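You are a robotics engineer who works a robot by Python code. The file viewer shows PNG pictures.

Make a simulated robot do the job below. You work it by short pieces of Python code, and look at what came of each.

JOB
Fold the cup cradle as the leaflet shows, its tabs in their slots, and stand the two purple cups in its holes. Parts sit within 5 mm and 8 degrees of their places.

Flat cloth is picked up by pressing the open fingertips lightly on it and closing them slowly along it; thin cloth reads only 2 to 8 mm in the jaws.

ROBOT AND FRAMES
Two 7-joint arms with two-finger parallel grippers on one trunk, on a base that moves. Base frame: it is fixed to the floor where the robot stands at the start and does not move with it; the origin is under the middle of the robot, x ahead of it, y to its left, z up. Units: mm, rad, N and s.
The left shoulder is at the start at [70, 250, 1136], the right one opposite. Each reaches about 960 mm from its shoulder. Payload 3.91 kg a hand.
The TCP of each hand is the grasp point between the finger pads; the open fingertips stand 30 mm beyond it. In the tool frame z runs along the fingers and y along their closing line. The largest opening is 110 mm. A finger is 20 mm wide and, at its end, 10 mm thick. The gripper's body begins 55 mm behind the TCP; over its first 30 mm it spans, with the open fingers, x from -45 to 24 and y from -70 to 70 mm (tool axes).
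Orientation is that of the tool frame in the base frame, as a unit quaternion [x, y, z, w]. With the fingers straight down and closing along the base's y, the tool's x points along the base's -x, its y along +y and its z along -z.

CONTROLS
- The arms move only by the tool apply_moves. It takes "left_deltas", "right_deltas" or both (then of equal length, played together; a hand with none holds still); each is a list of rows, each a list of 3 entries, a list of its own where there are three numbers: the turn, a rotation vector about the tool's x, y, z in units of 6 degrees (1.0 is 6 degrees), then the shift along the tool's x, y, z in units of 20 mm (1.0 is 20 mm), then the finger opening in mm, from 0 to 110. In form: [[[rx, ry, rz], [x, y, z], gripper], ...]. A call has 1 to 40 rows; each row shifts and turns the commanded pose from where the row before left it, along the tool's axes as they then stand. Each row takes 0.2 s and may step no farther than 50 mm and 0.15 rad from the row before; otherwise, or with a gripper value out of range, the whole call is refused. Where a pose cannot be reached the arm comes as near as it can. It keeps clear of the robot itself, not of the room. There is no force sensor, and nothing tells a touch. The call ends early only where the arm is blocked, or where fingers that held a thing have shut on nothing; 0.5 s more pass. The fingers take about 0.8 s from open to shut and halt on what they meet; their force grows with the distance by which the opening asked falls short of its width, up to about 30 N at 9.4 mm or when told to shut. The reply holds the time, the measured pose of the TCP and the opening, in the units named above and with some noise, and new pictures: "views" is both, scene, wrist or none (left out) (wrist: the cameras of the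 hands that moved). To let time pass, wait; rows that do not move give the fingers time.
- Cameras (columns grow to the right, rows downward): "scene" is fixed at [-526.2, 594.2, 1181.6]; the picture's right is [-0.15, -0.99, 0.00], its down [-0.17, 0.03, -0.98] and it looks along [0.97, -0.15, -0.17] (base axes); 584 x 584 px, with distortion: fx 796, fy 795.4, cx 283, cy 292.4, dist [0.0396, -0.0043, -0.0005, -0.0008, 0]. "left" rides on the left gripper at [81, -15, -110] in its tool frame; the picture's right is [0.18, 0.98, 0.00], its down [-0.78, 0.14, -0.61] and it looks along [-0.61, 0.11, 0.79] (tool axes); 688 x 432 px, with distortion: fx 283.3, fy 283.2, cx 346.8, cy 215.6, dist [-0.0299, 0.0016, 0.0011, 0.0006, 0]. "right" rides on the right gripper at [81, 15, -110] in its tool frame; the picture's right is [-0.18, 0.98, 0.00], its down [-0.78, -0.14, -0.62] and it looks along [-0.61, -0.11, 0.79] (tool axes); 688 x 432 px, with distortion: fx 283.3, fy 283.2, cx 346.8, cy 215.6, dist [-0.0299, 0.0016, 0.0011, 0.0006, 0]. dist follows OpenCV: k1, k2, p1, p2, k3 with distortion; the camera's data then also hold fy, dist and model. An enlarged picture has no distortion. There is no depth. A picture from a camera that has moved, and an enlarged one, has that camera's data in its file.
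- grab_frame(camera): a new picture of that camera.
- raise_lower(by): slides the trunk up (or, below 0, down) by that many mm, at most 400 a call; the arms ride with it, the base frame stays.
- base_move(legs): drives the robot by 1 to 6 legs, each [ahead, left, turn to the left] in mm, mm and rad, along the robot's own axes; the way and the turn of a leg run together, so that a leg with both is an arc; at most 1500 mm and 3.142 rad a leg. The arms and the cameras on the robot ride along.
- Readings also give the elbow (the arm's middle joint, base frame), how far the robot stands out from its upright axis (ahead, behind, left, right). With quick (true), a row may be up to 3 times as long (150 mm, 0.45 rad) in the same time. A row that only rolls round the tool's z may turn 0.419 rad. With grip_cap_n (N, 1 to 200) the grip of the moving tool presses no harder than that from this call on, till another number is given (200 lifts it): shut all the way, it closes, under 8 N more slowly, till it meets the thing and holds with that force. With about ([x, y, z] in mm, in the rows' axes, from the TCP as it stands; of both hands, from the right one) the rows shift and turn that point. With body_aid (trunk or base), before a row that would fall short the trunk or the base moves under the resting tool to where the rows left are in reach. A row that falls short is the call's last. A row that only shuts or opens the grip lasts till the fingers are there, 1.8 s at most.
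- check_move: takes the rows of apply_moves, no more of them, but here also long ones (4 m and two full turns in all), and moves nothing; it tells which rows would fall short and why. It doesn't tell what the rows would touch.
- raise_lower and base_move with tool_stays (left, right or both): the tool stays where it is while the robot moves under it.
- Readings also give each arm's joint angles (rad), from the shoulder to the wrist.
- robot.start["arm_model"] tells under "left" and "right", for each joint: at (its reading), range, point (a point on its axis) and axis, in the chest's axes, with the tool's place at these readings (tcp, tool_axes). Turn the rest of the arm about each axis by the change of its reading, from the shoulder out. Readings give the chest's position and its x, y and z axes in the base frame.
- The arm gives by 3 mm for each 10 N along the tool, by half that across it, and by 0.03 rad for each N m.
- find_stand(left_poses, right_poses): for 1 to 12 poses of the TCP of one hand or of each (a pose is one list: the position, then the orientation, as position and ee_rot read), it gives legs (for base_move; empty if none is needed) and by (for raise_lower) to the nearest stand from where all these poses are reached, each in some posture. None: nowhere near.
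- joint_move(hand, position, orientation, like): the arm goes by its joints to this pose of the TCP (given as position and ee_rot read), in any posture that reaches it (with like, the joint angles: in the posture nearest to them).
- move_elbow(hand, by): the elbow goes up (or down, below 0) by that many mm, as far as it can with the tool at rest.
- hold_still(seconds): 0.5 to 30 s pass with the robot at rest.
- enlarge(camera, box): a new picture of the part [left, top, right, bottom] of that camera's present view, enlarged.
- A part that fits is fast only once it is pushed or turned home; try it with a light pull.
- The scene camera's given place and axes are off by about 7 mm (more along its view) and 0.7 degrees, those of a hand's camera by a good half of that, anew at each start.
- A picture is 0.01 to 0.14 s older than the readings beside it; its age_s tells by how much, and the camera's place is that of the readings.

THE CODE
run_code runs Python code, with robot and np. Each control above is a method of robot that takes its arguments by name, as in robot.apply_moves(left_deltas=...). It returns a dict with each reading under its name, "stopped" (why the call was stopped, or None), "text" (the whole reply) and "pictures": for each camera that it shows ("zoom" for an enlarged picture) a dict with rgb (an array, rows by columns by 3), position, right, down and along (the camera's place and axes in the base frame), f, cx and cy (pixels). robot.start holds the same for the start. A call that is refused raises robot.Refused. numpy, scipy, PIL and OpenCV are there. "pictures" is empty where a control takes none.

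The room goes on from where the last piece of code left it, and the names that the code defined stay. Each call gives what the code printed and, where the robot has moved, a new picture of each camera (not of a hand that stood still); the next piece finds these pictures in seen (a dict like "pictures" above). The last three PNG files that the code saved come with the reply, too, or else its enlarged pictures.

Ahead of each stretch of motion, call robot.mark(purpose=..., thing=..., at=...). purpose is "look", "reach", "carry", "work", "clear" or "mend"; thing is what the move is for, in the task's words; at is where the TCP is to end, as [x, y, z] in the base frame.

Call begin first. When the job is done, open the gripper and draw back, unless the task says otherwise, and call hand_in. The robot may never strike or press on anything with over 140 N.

Request:
begin()

```text
The code runs in /workdir/runs/start0.
t: 0.0
left_position: [457.0, 407.2, 1138.8]
left_ee_rot: [-0.001, 1.0, 0.0, 0.0]
left_grip_width: 110.1
left_joint angles: [-0.209, 2.107, 0.433, 1.977, 2.121, -1.52, 0.569]
left_elbow: [133.2, 589.8, 1338.4]
right_position: [568.3, -106.2, 1032.8]
right_ee_rot: [0.0, 1.0, -0.001, -0.001]
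right_grip_width: 110.0
right_joint angles: [1.449, 0.506, -1.176, 1.761, -1.62, 1.918, -1.916]
right_elbow: [427.5, -427.3, 1100.1]
trunk travel left (down, up): [-571.0, 369.0]
robot x, y, heading: [0.9, -2.6, 0.001]
stands out: [618.0, 290.0, 678.0, 506.0]
chest position: [5.0, 0.8, 1135.2]
chest axes: [[1.0, 0.0, -0.0034], [0.0, 1.0, -0.001], [0.0034, 0.001, 1.0]]
at 0 s; pictures: scene, right, left
```

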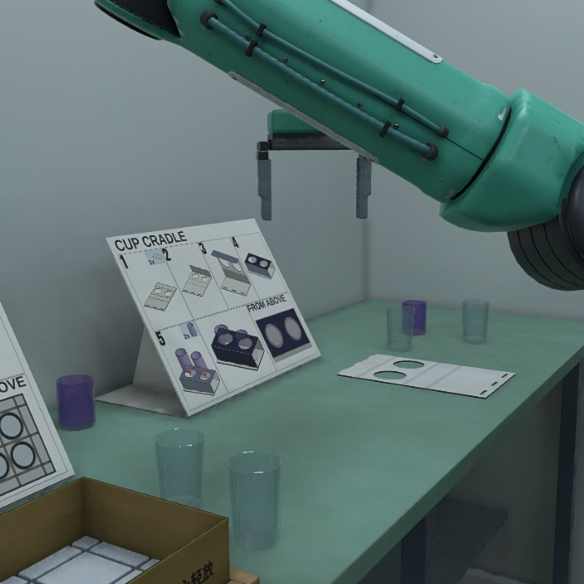

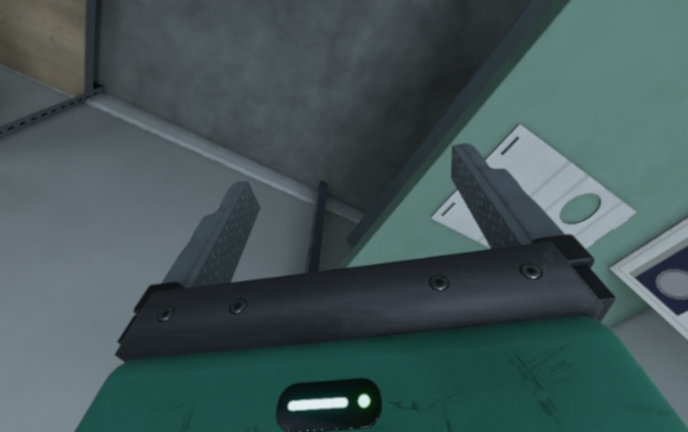

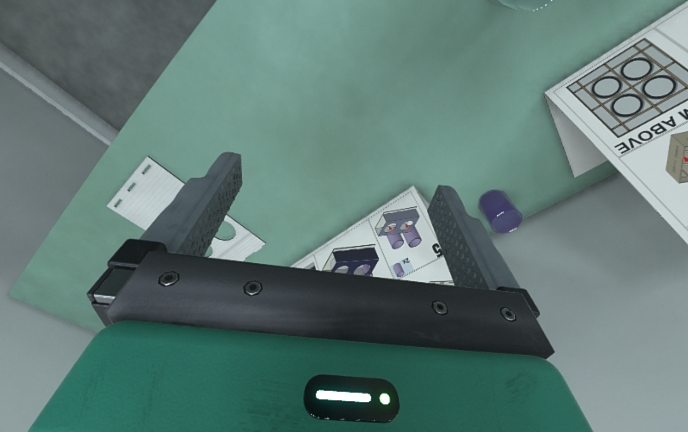

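```python
from PIL import Image
import cv2
def sv(p,n): Image.fromarray(np.asarray(p['rgb'])).save(n)
r=robot.enlarge(camera='scene',box=[100,205,330,435]); sv(r['pictures']['zoom'],'a.png'); print(r['text'])
print({k:v for k,v in r['pictures']['zoom'].items() if k!='rgb'}, r['pictures']['zoom']['rgb'].shape)
r=robot.enlarge(camera='scene',box=[325,270,525,470]); sv(r['pictures']['zoom'],'b.png')
print(robot.start.keys())
print(robot.start['arm_model'])
for k,p in robot.start['pictures'].items(): print(k,{a:b for a,b in p.items() if a!='rgb'})
```

```text
2.54 times; it has an f, cx and cy of its own
{'position': array([-526.2,  594.2, 1181.6]), 'right': array([-0.1512, -0.9885,  0.    ]), 'down': array([-0.171 ,  0.0262, -0.9849]), 'along': array([ 0.9736, -0.1489, -0.173 ]), 'f': 2021.5, 'cx': 464.0, 'cy': 221.9, 'age_s': 0.108} (584, 584, 3)
dict_keys(['stopped', 'text', 't', 'left_position', 'left_ee_rot', 'left_grip_width', 'left_joint angles', 'left_elbow', 'right_position', 'right_ee_rot', 'right_grip_width', 'right_joint angles', 'right_elbow', 'trunk travel left (down, up)', 'robot x, y, heading', 'stands out', 'chest position', 'chest axes', 'pictures', 'arm_model'])
{'left': {'at': [-0.20944, 2.10644, 0.43197, 1.97763, 2.12023, -1.52105, 0.56828], 'range': [[-1.15192, 2.96706], [-0.40143, 2.56563], [-2.56563, 2.56563], [0.03491, 2.51327], [-2.86234, 2.86234], [-2.00713, 2.00713], [-3.00197, 3.00197]], 'point': [[66.1, 173.3, 0.7], [66.1, 248.9, 0.8], [78.6, 352.0, 60.9], [127.1, 588.4, 204.3], [236.4, 539.0, 209.5], [448.4, 404.0, 198.1], [448.8, 404.0, 143.1]], 'axis': [[0.0, -1.0, -0.001], [0.9789, 0.0002, -0.2045], [-0.1044, -0.8595, -0.5004], [0.2501, 0.4643, -0.8496], [-0.8427, 0.5365, 0.0451], [-0.5373, -0.8434, -0.0045], [-0.0063, -0.0013, 1.0]], 'slides':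 [False, False, False, False, False, False, False], 'tcp': [449.6, 404.2, 8.1], 'tool_axes': [[-1.0, -0.0011, -0.0063], [-0.0011, 1.0, 0.0013], [0.0063, 0.0013, -1.0]]}, 'right': {'at': [1.44827, 0.50649, -1.17618, 1.76104, -1.61897, 1.91812, -1.91707], 'range': [[-1.15192, 2.96706], [-0.40143, 2.56563], [-2.56563, 2.56563], [0.03491, 2.51327], [-2.86234, 2.86234], [-2.00713, 2.00713], [-3.00197, 3.00197]], 'point': [[66.1, -175.5, 0.4], [66.1, -251.1, 0.3], [170.3, -309.3, -12.2], [423.2, -429.0, -34.8], [479.7, -330.8, 5.0], [559.5, -108.3, 91.3], [559.8, -108.3, 36.3]], 'axis': [[0.0, -1.0, -0.001], [-0.1188, 0.001, -0.9929], [0.8683, -0.485, -0.1043], [-0.0756, -0.3372, 0.9384], [0.3172, 0.8841, 0.3432], [-0.9406, 0.3395, -0.0052], [0.0058, 0.001, -1.0]], 'slides': [False, False, False, False, False, False, False], 'tcp': [560.6, -108.1, -98.7], 'tool_axes': [[-1.0, 0.0, -0.0058], [0.0, 1.0, 0.001], [0.0058, 0.001, -1.0]]}}
scene {'position': array([-526.2,  594.2, 1181.6]), 'right': array([-0.1512, -0.9885,  0.    ]), 'down': array([-0.171 ,  0.0262, -0.9849]), 'along': array([ 0.9736, -0.1489, -0.173 ]), 'f': 796.0, 'cx': 283.0, 'cy': 292.4, 'fy': 795.4, 'dist': array([ 0.0396, -0.0043, -0.0005, -0.0008,  0.    ]), 'model': 'radial', 'age_s': 0.108}
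right {'position': array([ 487.7,  -91. , 1143.9]), 'right': array([ 1.783e-01,  9.840e-01, -8.000e-04]), 'down': array([ 0.7766, -0.1403,  0.6142]), 'along': array([ 0.6042, -0.1102, -0.7891]), 'f': 283.3, 'cx': 346.8, 'cy': 215.6, 'fy': 283.2, 'dist': array([-0.0299,  0.0016,  0.0011,  0.0006,  0.    ]), 'model': 'radial', 'age_s': 0.091}
left {'position': array([ 376.6,  391. , 1250.7]), 'right': array([-0.1786,  0.9839, -0.0012]), 'down': array([0.7752, 0.1414, 0.6157]), 'along': array([ 0.606 ,  0.1091, -0.788 ]), 'f': 283.3, 'cx': 346.8, 'cy': 215.6, 'fy': 283.2, 'dist': array([-0.0299,  0.0016,  0.0011,  0.0006,  0.    ]), 'model': 'radial', 'age_s': 0.09}
at 0 s; pictures: a.png, b.png
```

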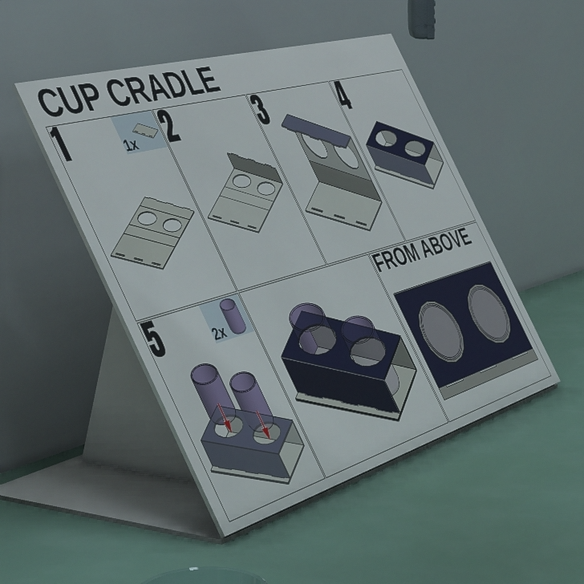

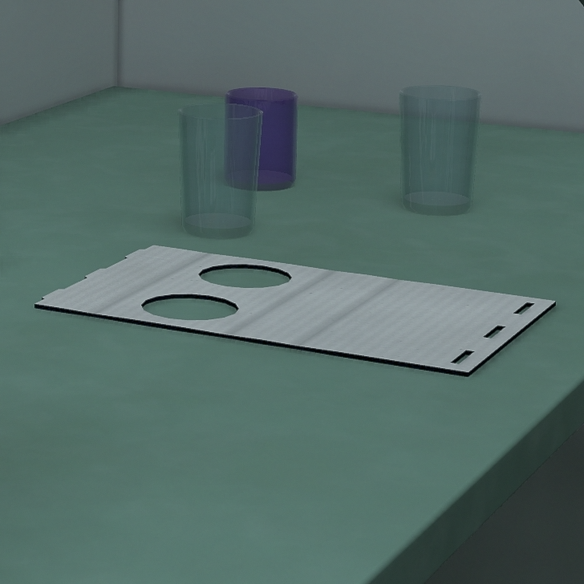

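```python
Z={}
for n,b in dict(a=[135,245,235,345],b=[195,225,295,325],c=[165,310,265,410]).items():
    r=robot.enlarge(camera='scene',box=b); Z[n]=r['pictures']['zoom']; Image.fromarray(Z[n]['rgb']).resize((1000,1000),Image.LANCZOS).save(n+'.png')
```

```text
at 0 s; pictures: a.png, b.png, c.png
```

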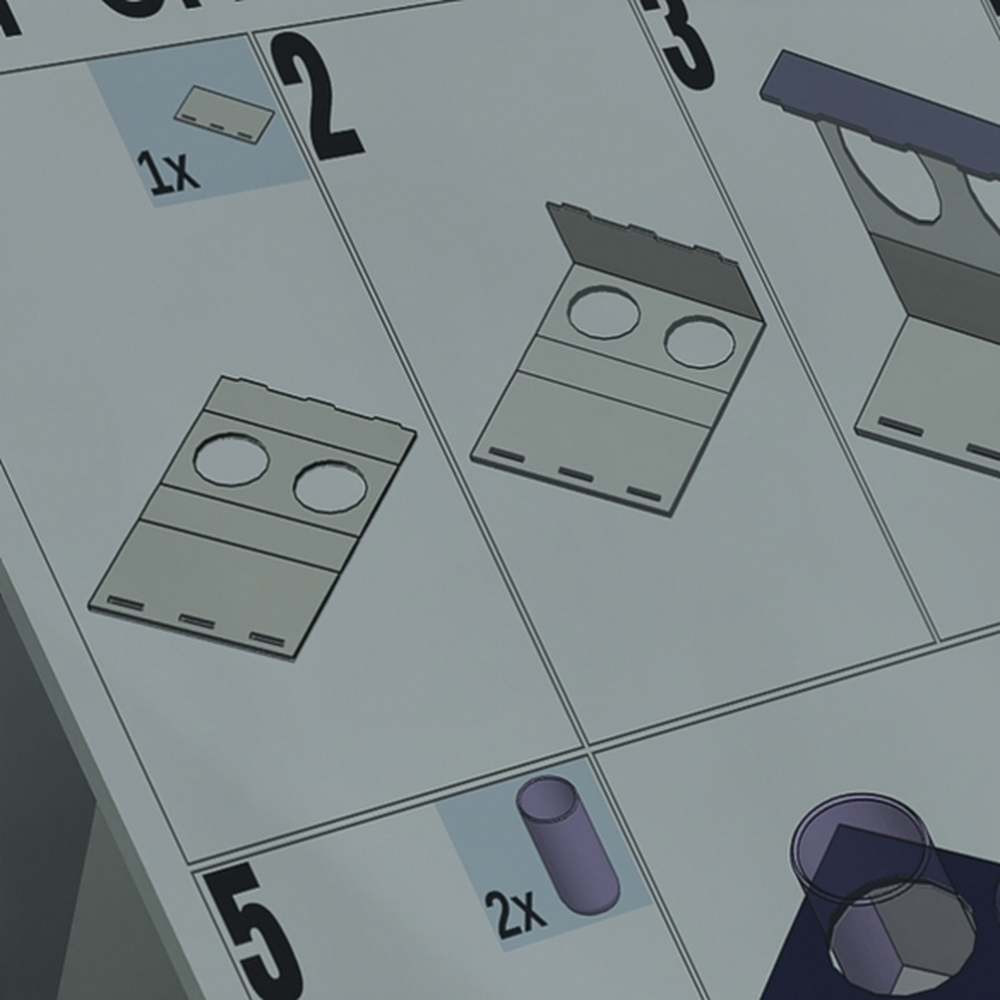

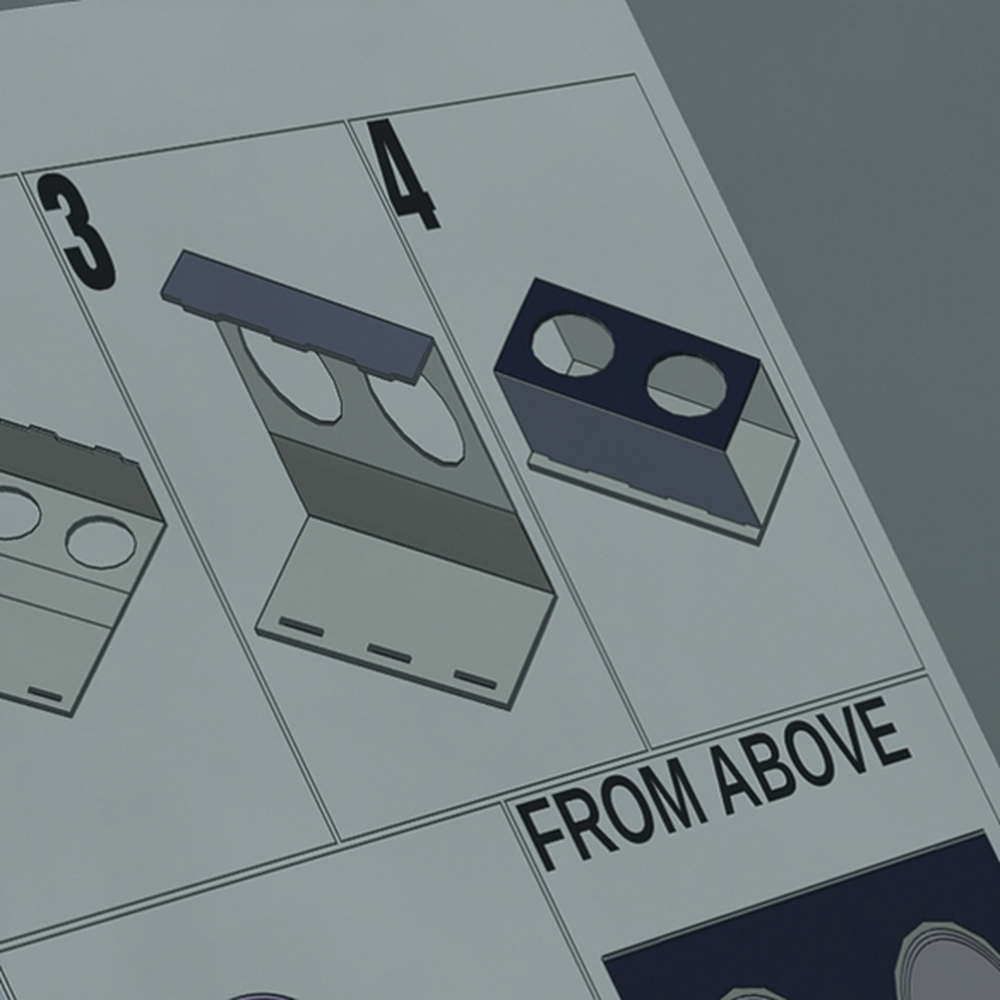

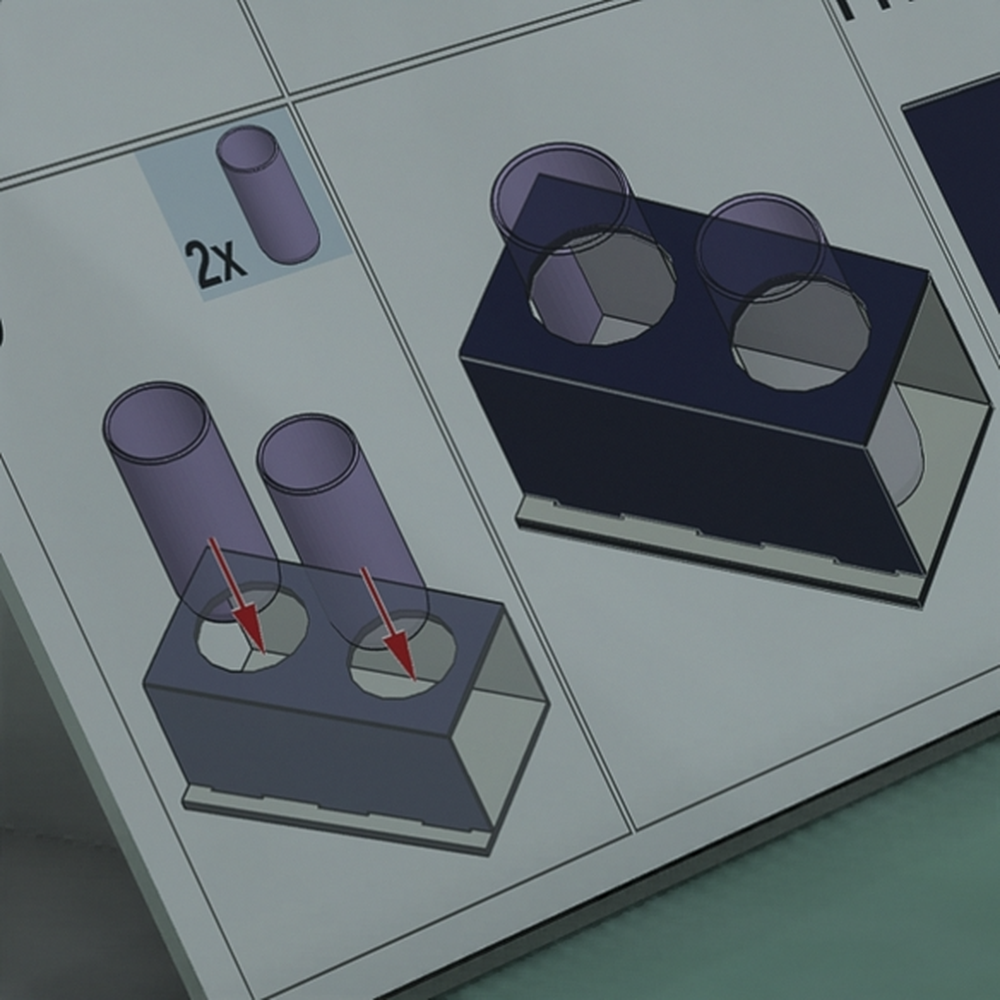

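```python
for n,b in dict(d=[330,325,430,425],e=[420,325,520,425]).items():
    r=robot.enlarge(camera='scene',box=b); Z[n]=r['pictures']['zoom']; Image.fromarray(Z[n]['rgb']).resize((1168,1168),Image.LANCZOS).save(n+'.png')
r=robot.enlarge(camera='right',box=[410,110,650,260]); Z['r']=r['pictures']['zoom']; print(Z['r']['rgb'].shape); Image.fromarray(Z['r']['rgb']).resize((1376,860),Image.LANCZOS).save('f.png')
```

```text
(433, 688, 3)
at 0 s; pictures: d.png, e.png, f.png
```

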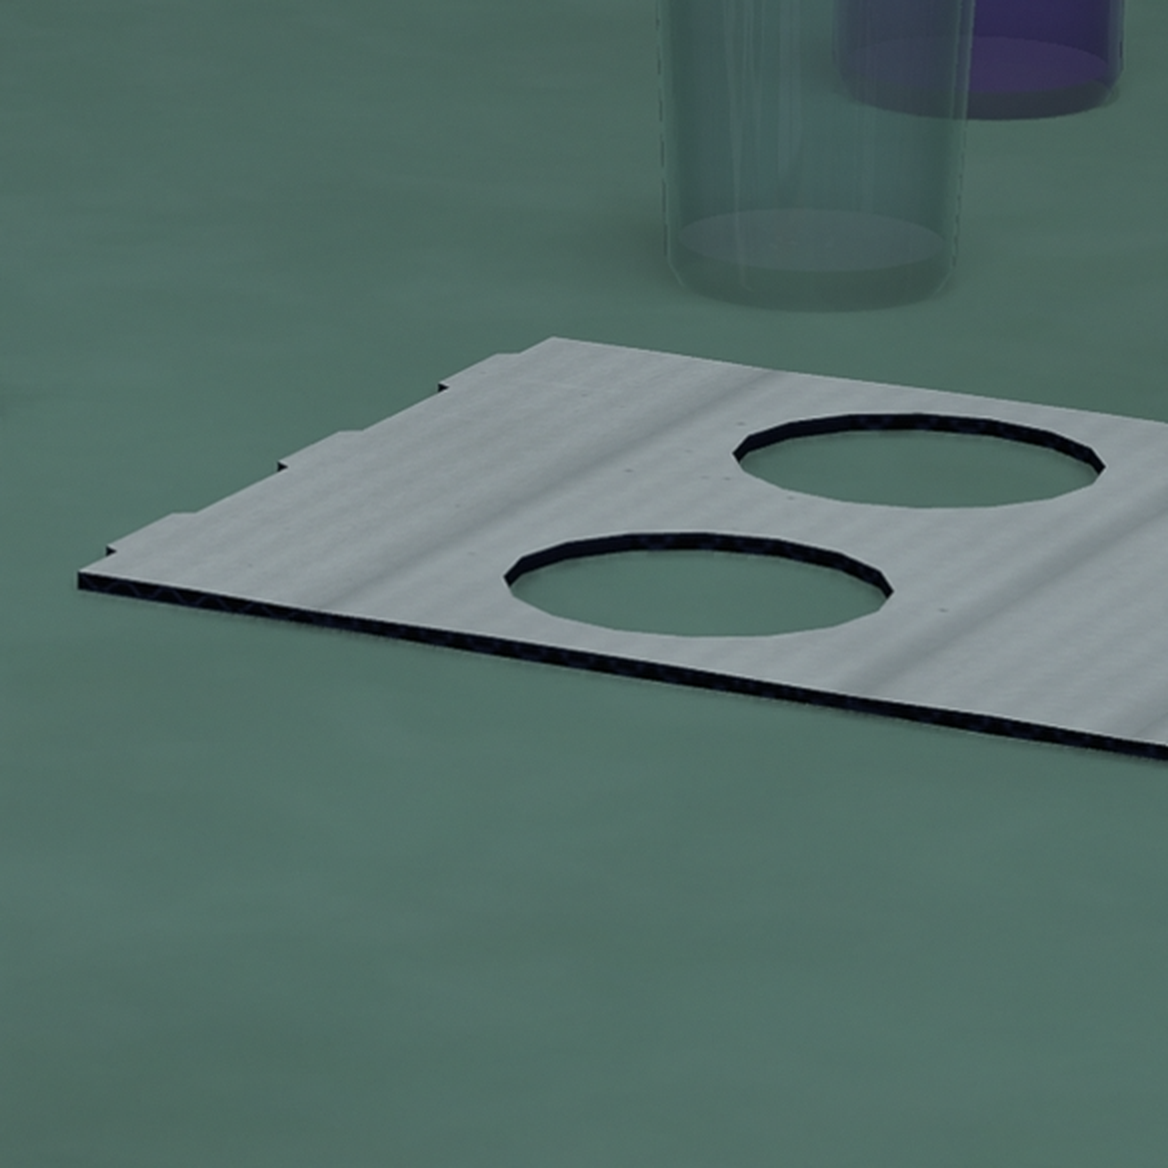

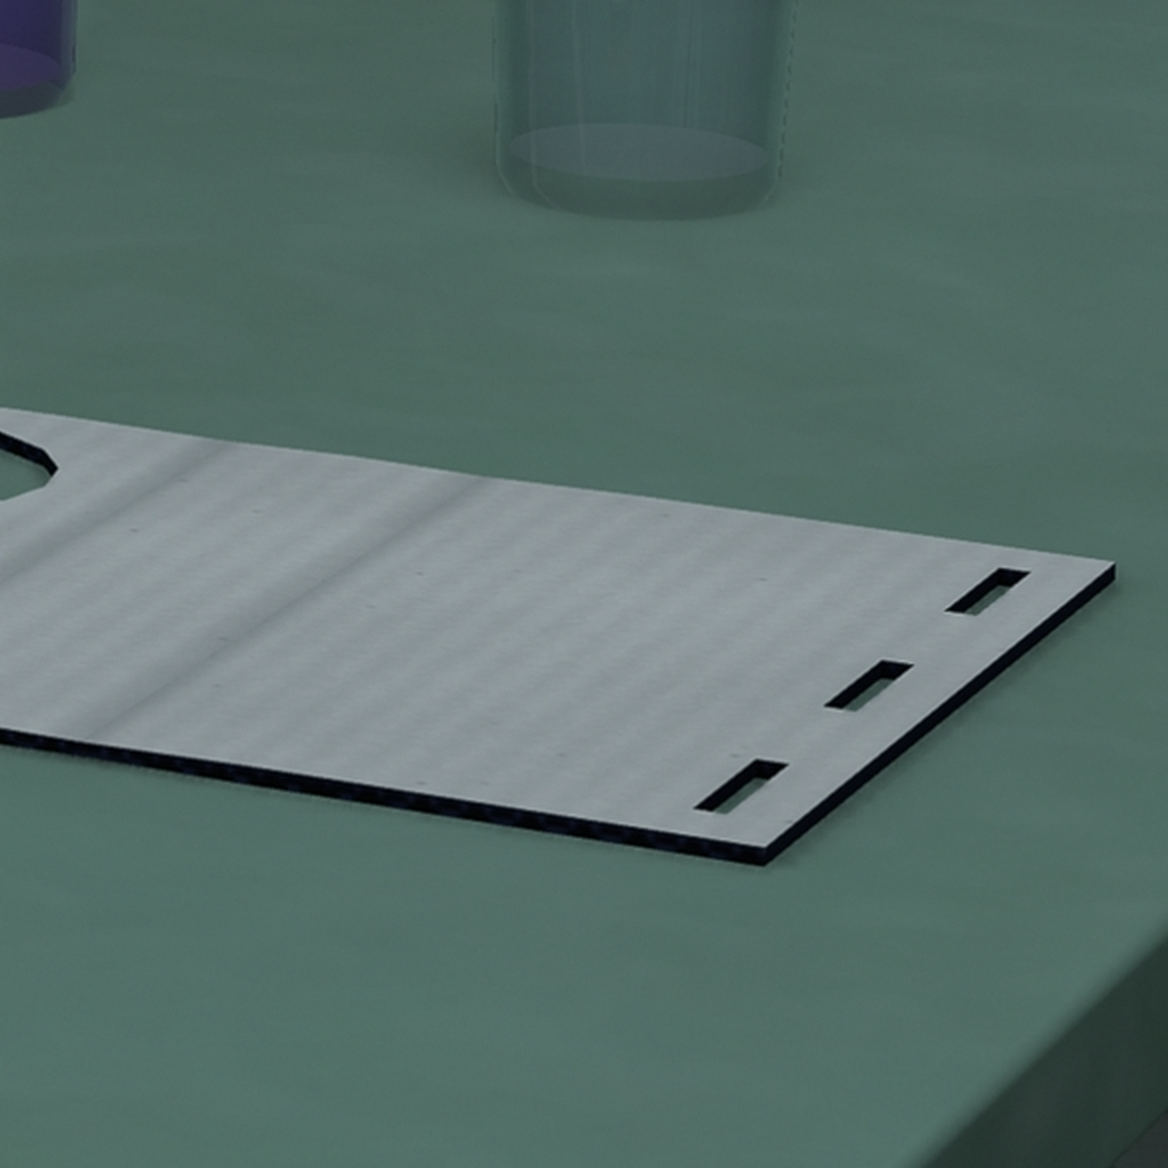

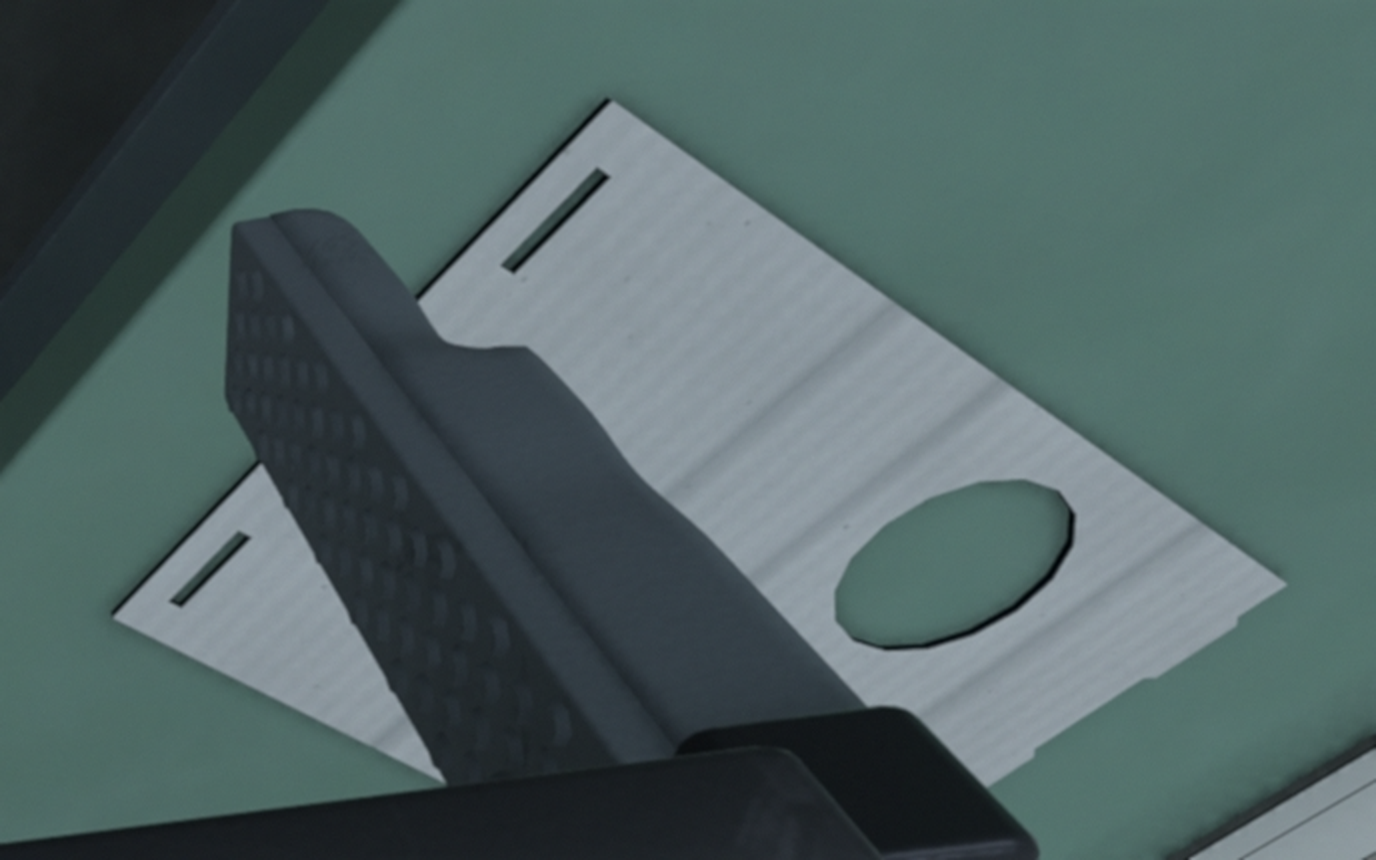

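```python
r=robot.enlarge(camera='left',box=[90,140,290,266]); Z['l']=r['pictures']['zoom']; print(Z['l']['rgb'].shape); 
def up(p,n,s=2):
    im=np.asarray(p['rgb']); Image.fromarray(im).resize((im.shape[1]*s,im.shape[0]*s),Image.LANCZOS).save(n)
up(Z['l'],'a.png')
def ray(p,u,v,s=1):
    u=(u+.5)/s-.5; v=(v+.5)/s-.5
    if 'dist' in p:
        K=np.array([[p['f'],0,p['cx']],[0,p.get('fy',p['f']),p['cy']],[0,0,1]])
        x,y=cv2.undistortPoints(np.array([[[u,v]]],float),K,np.array(p['dist']))[0,0]
    else:
        x=(u-p['cx'])/p['f']; y=(v-p['cy'])/p['f']
    d=np.array(p['right'])*x+np.array(p['down'])*y+np.array(p['along'])
    return np.array(p['position'],float),d/np.linalg.norm(d)
def tri(*rs):
    A=np.zeros((3,3));b=np.zeros(3)
    for o,d in rs:
        M=np.eye(3)-np.outer(d,d);A+=M;b+=M@o
    X=np.linalg.solve(A,b)
    return X,[round(float(np.linalg.norm((np.eye(3)-np.outer(d,d))@(X-o))),1) for o,d in rs]
def onz(r,z):
    o,d=r; return o+d*(z-o[2])/d[2]
def proj(p,X,s=1):
    X=np.atleast_2d(X)-np.array(p['position'])
    c=np.stack([X@p['right'],X@p['down'],X@p['along']],1)
    K=np.array([[p['f'],0,p['cx']],[0,p.get('fy',p['f']),p['cy']],[0,0,1]])
    uv=cv2.projectPoints(c.astype(float),np.zeros(3),np.zeros(3),K,np.array(p.get('dist',np.zeros(5))))[0][:,0]
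    return (uv+.5)*s-.5
np.set_printoptions(precision=1,suppress=True)
sy=866/860
print(tri(ray(Z['e'],765,848,2),ray(Z['r'],611,99*sy,2)))
print(tri(ray(Z['e'],1114,563,2),ray(Z['r'],114,615*sy,2)))
print(tri(ray(Z['d'],78,571,2),ray(Z['r'],1287,583*sy,2)))
```

```text
(433, 688, 3)
(array([642.6,  92.2, 798.3]), [6.3, 6.3])
(array([771.6, -17.1, 798.5]), [7.1, 7.1])
(array([813.7, 296.8, 800.9]), [7.7, 7.7])
at 0 s; pictures: a.png
```

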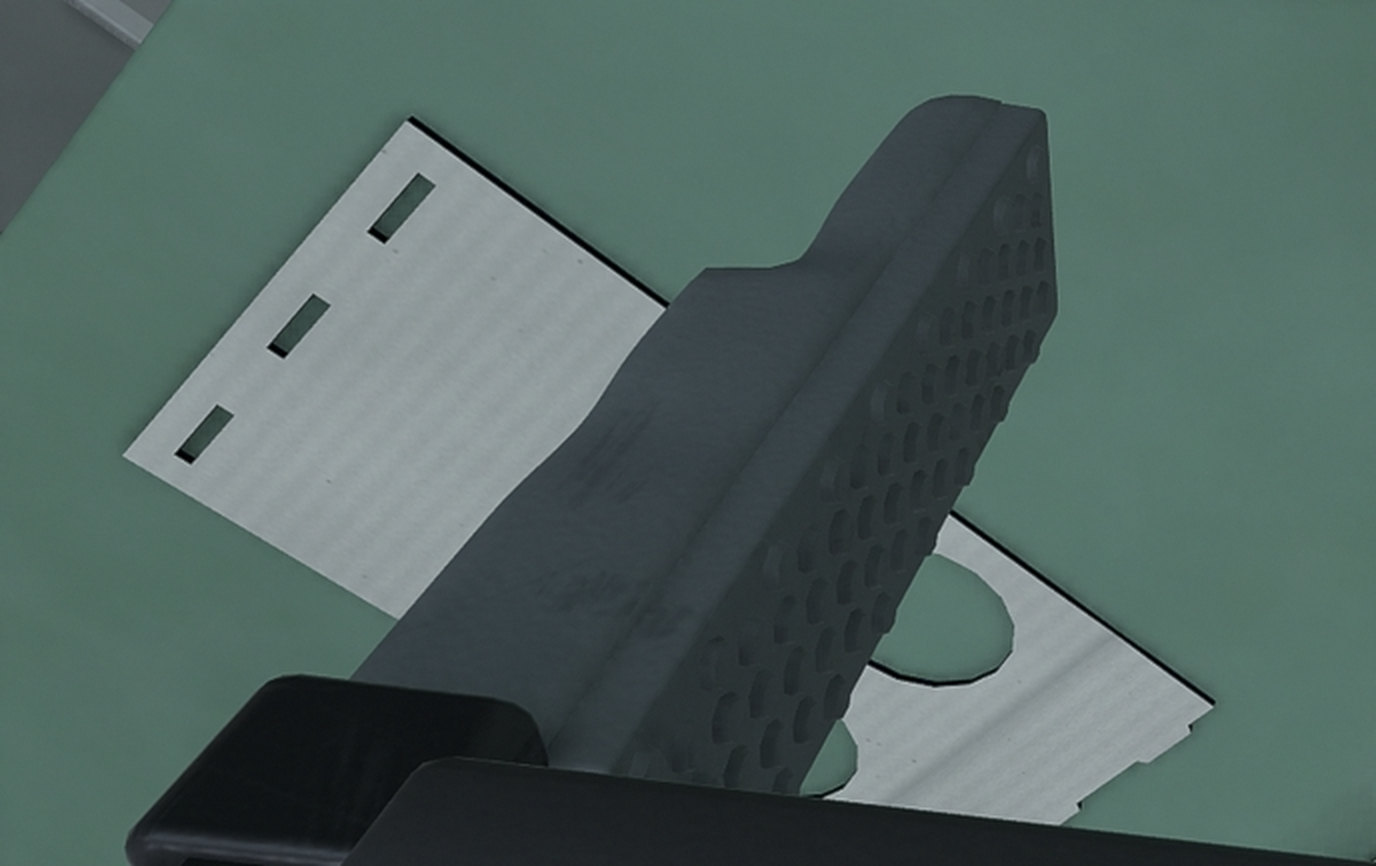

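```python
S=[ray(Z['e'],765,848,2),ray(Z['e'],1114,563,2),ray(Z['d'],78,571,2)]
R=[ray(Z['r'],611,99*sy,2),ray(Z['r'],114,615*sy,2),ray(Z['r'],1287,583*sy,2)]
L=[ray(Z['l'],409,120,2),ray(Z['l'],123,456,2),ray(Z['l'],1214,706,2)]
for i in range(3):
    print(tri(R[i],L[i]),tri(S[i],L[i]),tri(S[i],R[i],L[i]))
for z in (790,800,810):
  for n,A in dict(S=S,R=R,L=L).items():
    P=[onz(a,z) for a in A]; a=P[1]-P[0];b=P[2]-P[0]
    print(z,n,P,np.linalg.norm(a).round(1),np.linalg.norm(b).round(1),np.degrees(np.arctan2(a[1],a[0])).round(1),np.degrees(np.arctan2(b[1],b[0])).round(1))
def ortho(p,z,x0,x1,y0,y1,res=1.0):
    xs=np.arange(x1,x0,-res); ys=np.arange(y1,y0,-res)
    X,Y=np.meshgrid(xs,ys,indexing='ij')
    P=np.stack([X.ravel(),Y.ravel(),np.full(X.size,z)],1)
    uv=proj(p,P); dep=(P-p['position'])@p['along']; uv[dep<50]=-10
    uv=uv.reshape(X.shape+(2,)).astype(np.float32)
    return cv2.remap(np.asarray(p['rgb']),uv[...,0],uv[...,1],cv2.INTER_CUBIC)
ims=[]
for k in ('scene','left','right'):
    im=ortho(robot.start['pictures'][k],797,-200,1500,-500,1200,2.5).copy()
    for x in range(-200,1501,100):
        cv2.line(im,(0,int((1500-x)/2.5)),(680,int((1500-x)/2.5)),(255,255,0) if x%500==0 else (120,120,60),1)
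    for y in range(-500,1201,100):
        cv2.line(im,(int((1200-y)/2.5),0),(int((1200-y)/2.5),680),(255,255,0) if y%500==0 else (120,120,60),1)
    ims.append(im)
Image.fromarray(np.hstack(ims)).save('a.png')
up(robot.start['pictures']['scene'],'b.png');up(robot.start['pictures']['left'],'c.png')
```

```text
(array([644.7,  92.4, 811.3]), [3.0, 3.0]) (array([663. ,  76.8, 787.3]), [1.1, 1.1]) (array([646.5,  90.1, 800.8]), [8.8, 6.3, 7.4])
(array([770.5, -14.1, 812.4]), [2.9, 2.9]) (array([797.3, -37.3, 786.7]), [1.8, 1.8]) (array([775.2, -18.8, 801. ]), [9.5, 6.6, 7.5])
(array([814. , 295.3, 813.3]), [2.5, 2.5]) (array([846.4, 287.1, 784.4]), [1.5, 1.5]) (array([818. , 295.6, 802.9]), [10.4, 6.5, 7.4])
790 S [array([653.5,  82. , 790. ]), array([783.3, -29. , 790. ]), array([826.8, 290. , 790. ])] 170.8 270.7 -40.5 50.2
790 R [array([651.2, 102.9, 790. ]), array([785.6,  -9.5, 790. ]), array([833.2, 320.3, 790. ])] 175.2 283.5 -39.9 50.0
790 L [array([661.3,  77.3, 790. ]), array([794.7, -36.5, 790. ]), array([841.1, 289.8, 790. ])] 175.3 278.4 -40.5 49.8
800 S [array([623.4,  95.1, 800. ]), array([749.9, -13.1, 800. ]), array([792.2, 297.7, 800. ])] 166.5 263.8 -40.5 50.2
800 R [array([646.6,  97.5, 800. ]), array([777.2, -11.8, 800. ]), array([823.5, 308.7, 800. ])] 170.3 275.5 -39.9 50.0
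800 L [array([655.2,  84.1, 800. ]), array([785.7, -27.2, 800. ]), array([831., 292., 800.])] 171.5 272.3 -40.5 49.8
810 S [array([593.2, 108.1, 810. ]), array([716.4,   2.8, 810. ]), array([757.7, 305.5, 810. ])] 162.1 256.9 -40.5 50.2
810 R [array([642.,  92., 810.]), array([768.8, -14.1, 810. ]), array([813.7, 297. , 810. ])] 165.3 267.5 -39.9 50.0
810 L [array([649. ,  90.9, 810. ]), array([776.6, -17.9, 810. ]), array([821. , 294.2, 810. ])] 167.7 266.3 -40.5 49.8
at 0 s; pictures: b.png, c.png
```

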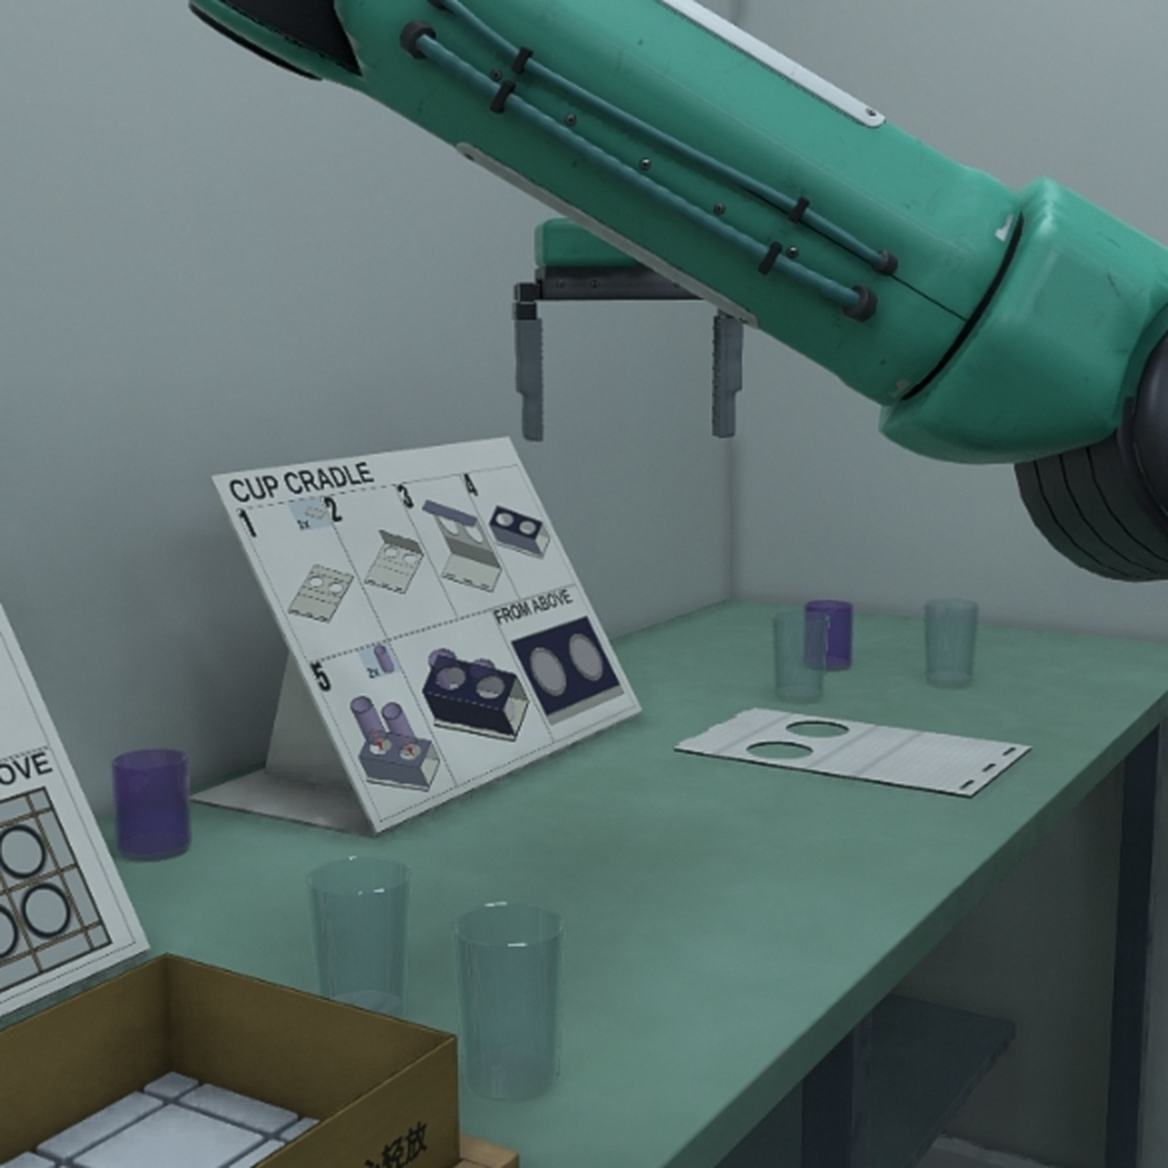

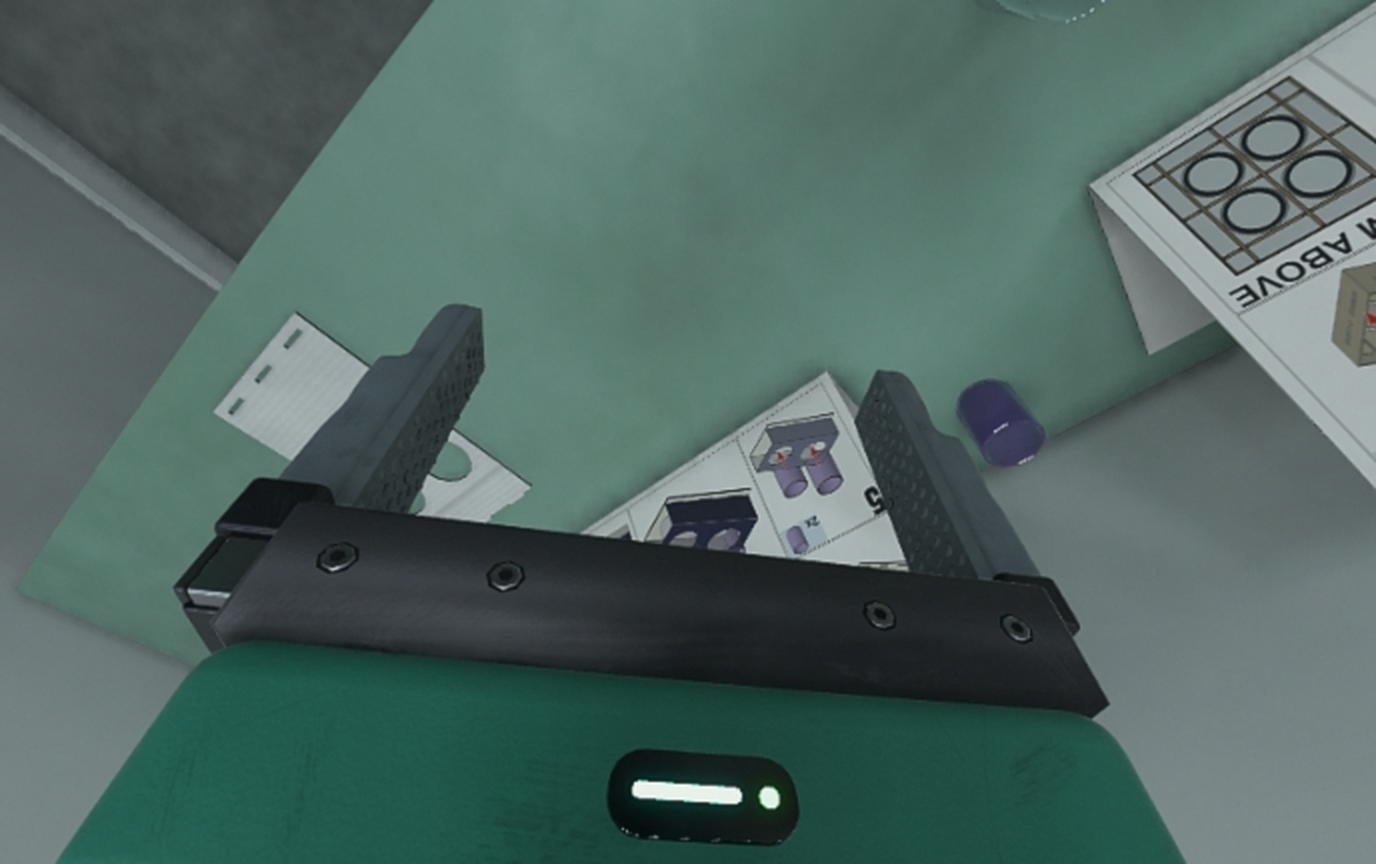

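View /workdir/runs/start0/a.png

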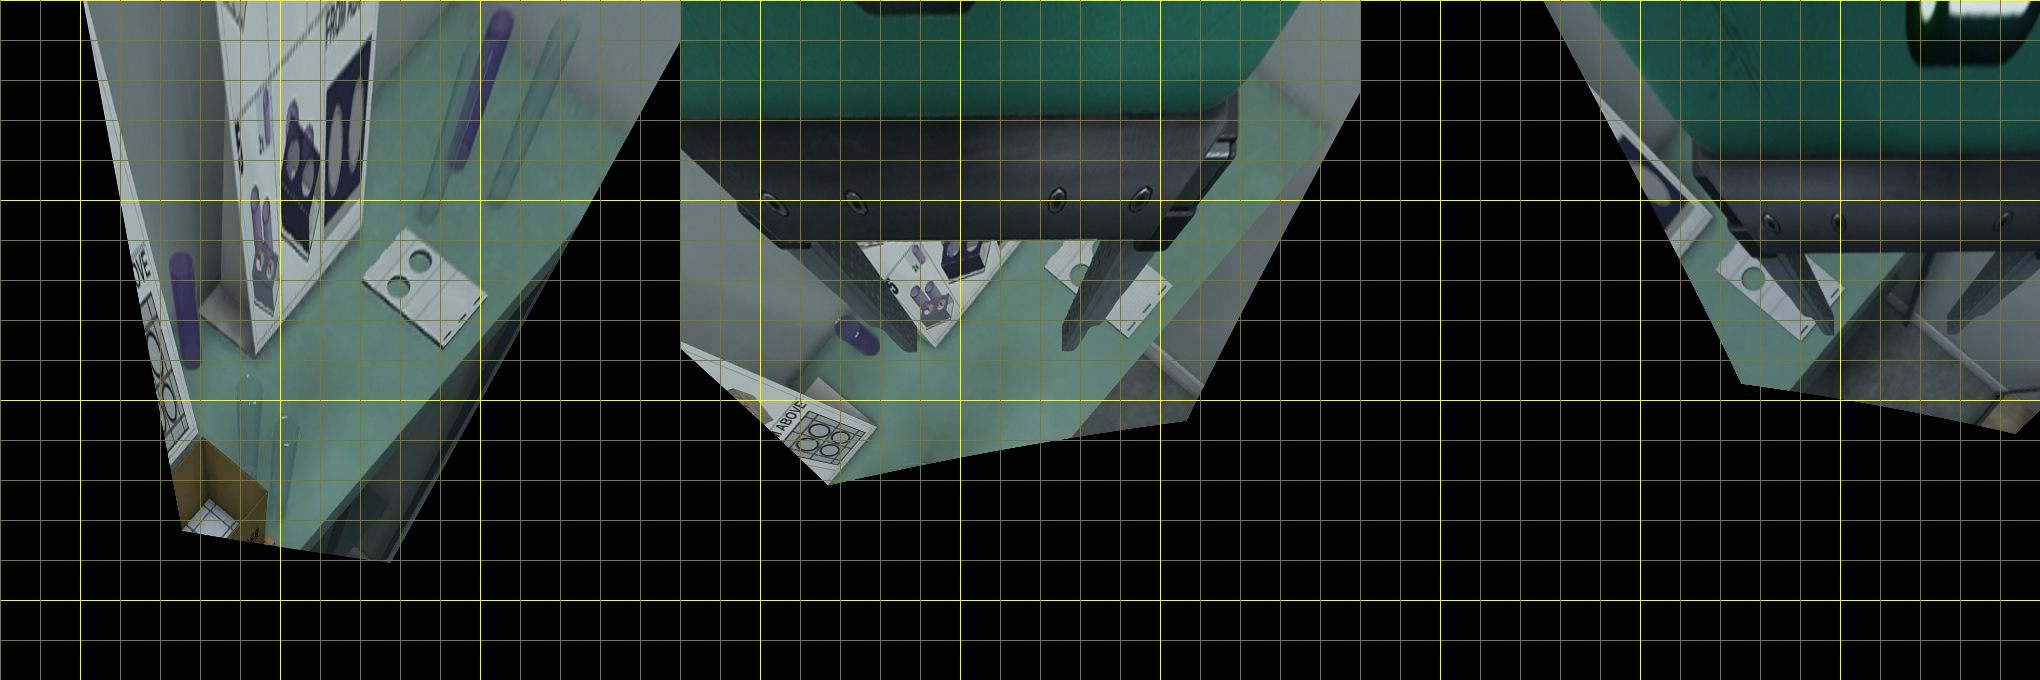

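```python
th=np.radians(49.8); A_=np.array([np.cos(th),np.sin(th),0]); L_=np.array([-np.sin(th),np.cos(th),0]); Z_=np.array([0,0,1.])
zs=791.5
o=(onz(S[0],zs)+onz(S[1],zs))/2
def al(X): return np.array([(X-o)@A_,(X-o)@L_])
print('o',o,o@A_,o@L_)
pts=dict(c0=('e',765,848),c1=('e',1114,563),c2=('d',78,571),c3=('d',553,337),
 s1a=('e',694,808),s1b=('e',727,813),s1c=('e',789,764),s1d=('e',757,760),
 s2a=('e',824,706),s2b=('e',856,711),s2c=('e',914,665),s2d=('e',883,661),
 s3a=('e',945,610),s3b=('e',976,615),s3c=('e',1031,572),s3d=('e',1000,568),
 cr1=('e',90,738),cr1b=('e',480,478),cr2=('d',848,692),cr2b=('e',220,440),cr3=('d',325,608),cr3b=('d',772,370),
 t1a=('d',106,547),t1b=('d',173,514),t2a=('d',278,462),t2b=('d',340,431),t3a=('d',438,384),t3b=('d',497,354),
 h1a=('d',503,578),h1b=('d',893,591),h1c=('d',690,532),h1d=('d',710,637),h2a=('d',733,454),h2b=('d',1106,466),h2c=('d',915,413),h2d=('d',930,508))
for k,(n,u,v) in pts.items(): print(k,al(onz(ray(Z[n],u,v,2),zs)))
sc=robot.start['pictures']['scene']
for k,(u,v) in dict(p1=(153,848),p2=(828,663),teal1=(799,694),teal2=(949,680),teal3=(362,1010),teal4=(511,1080),lf0=(377,833),lf1=(641,713),lf2=(192,800),olf=(148,952),edge0=(668,1160),edge1=(1160,672),corner=(733,600),wall=(1160,637)).items():
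    print(k,al(onz(ray(sc,u,v,2),zs-3)))
d=np.linalg.norm(onz(S[0],zs)-sc['position']); print('thick',17.5/2/Z['e']['f']*d/0.955)
r=robot.enlarge(camera='scene',box=[30,350,130,450]); Z['p1']=r['pictures']['zoom']; up(Z['p1'],'a1.png')
r=robot.enlarge(camera='scene',box=[380,270,490,380]); Z['p2']=r['pictures']['zoom']; up(Z['p2'],'a2.png')
r=robot.enlarge(camera='scene',box=[245,95,385,235]); Z['g']=r['pictures']['zoom']; up(Z['g'],'a3.png')
```

```text
o [713.6  28.7 791.5] 482.4996993765886 -526.5731317520665
c0 [ 0.5 85.1]
c1 [ -0.5 -85.1]
c2 [270.1  87. ]
c3 [269.  -82.6]
s1a [14.7 72.1]
s1b [10.  71.9]
s1c [ 9.8 44.4]
s1d [14.3 44.9]
s2a [14.3 13.5]
s2b [ 9.6 13.6]
s2c [  9.3 -14.2]
s2d [ 13.9 -13.9]
s3a [ 14.  -45.7]
s3b [  9.2 -45.4]
s3c [  8.9 -73.4]
s3d [ 13.6 -73.1]
cr1 [99.5 84.5]
cr1b [ 99.2 -82.1]
cr2 [143.9  85.5]
cr2b [142.7 -82.6]
cr3 [228.8  85.6]
cr3b [228.7 -81.5]
t1a [272.8  72.7]
t1b [272.7  50.2]
t2a [272.5  13.7]
t2b [272.6  -8.7]
t3a [272.  -44.2]
t3b [272.2 -67.3]
h1a [212.9  56.5]
h1b [159.3  32.1]
h1c [199.3  17.5]
h1d [172.8  69.6]
h2a [212.5 -28.8]
h2b [158.7 -53.2]
h2c [197.6 -68. ]
h2d [172.9 -15. ]
p1 [476.8 513.8]
p2 [ 290.2 -320.8]
teal1 [ 260.1 -170.2]
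teal2 [ 149.2 -311.5]
teal3 [173.5 649.2]
teal4 [ 56.  674.2]
lf0 [357.2 402.3]
lf1 [360.9 -17.3]
lf2 [535.4 414.8]
olf [338.  652.6]
edge0 [-49.2 700.7]
edge1 [ -32.7 -468.1]
corner [ 548.5 -615.7]
wall [   6.4 -661.7]
thick 2.637283061116579
at 0 s; pictures: a1.png, a2.png, a3.png
```

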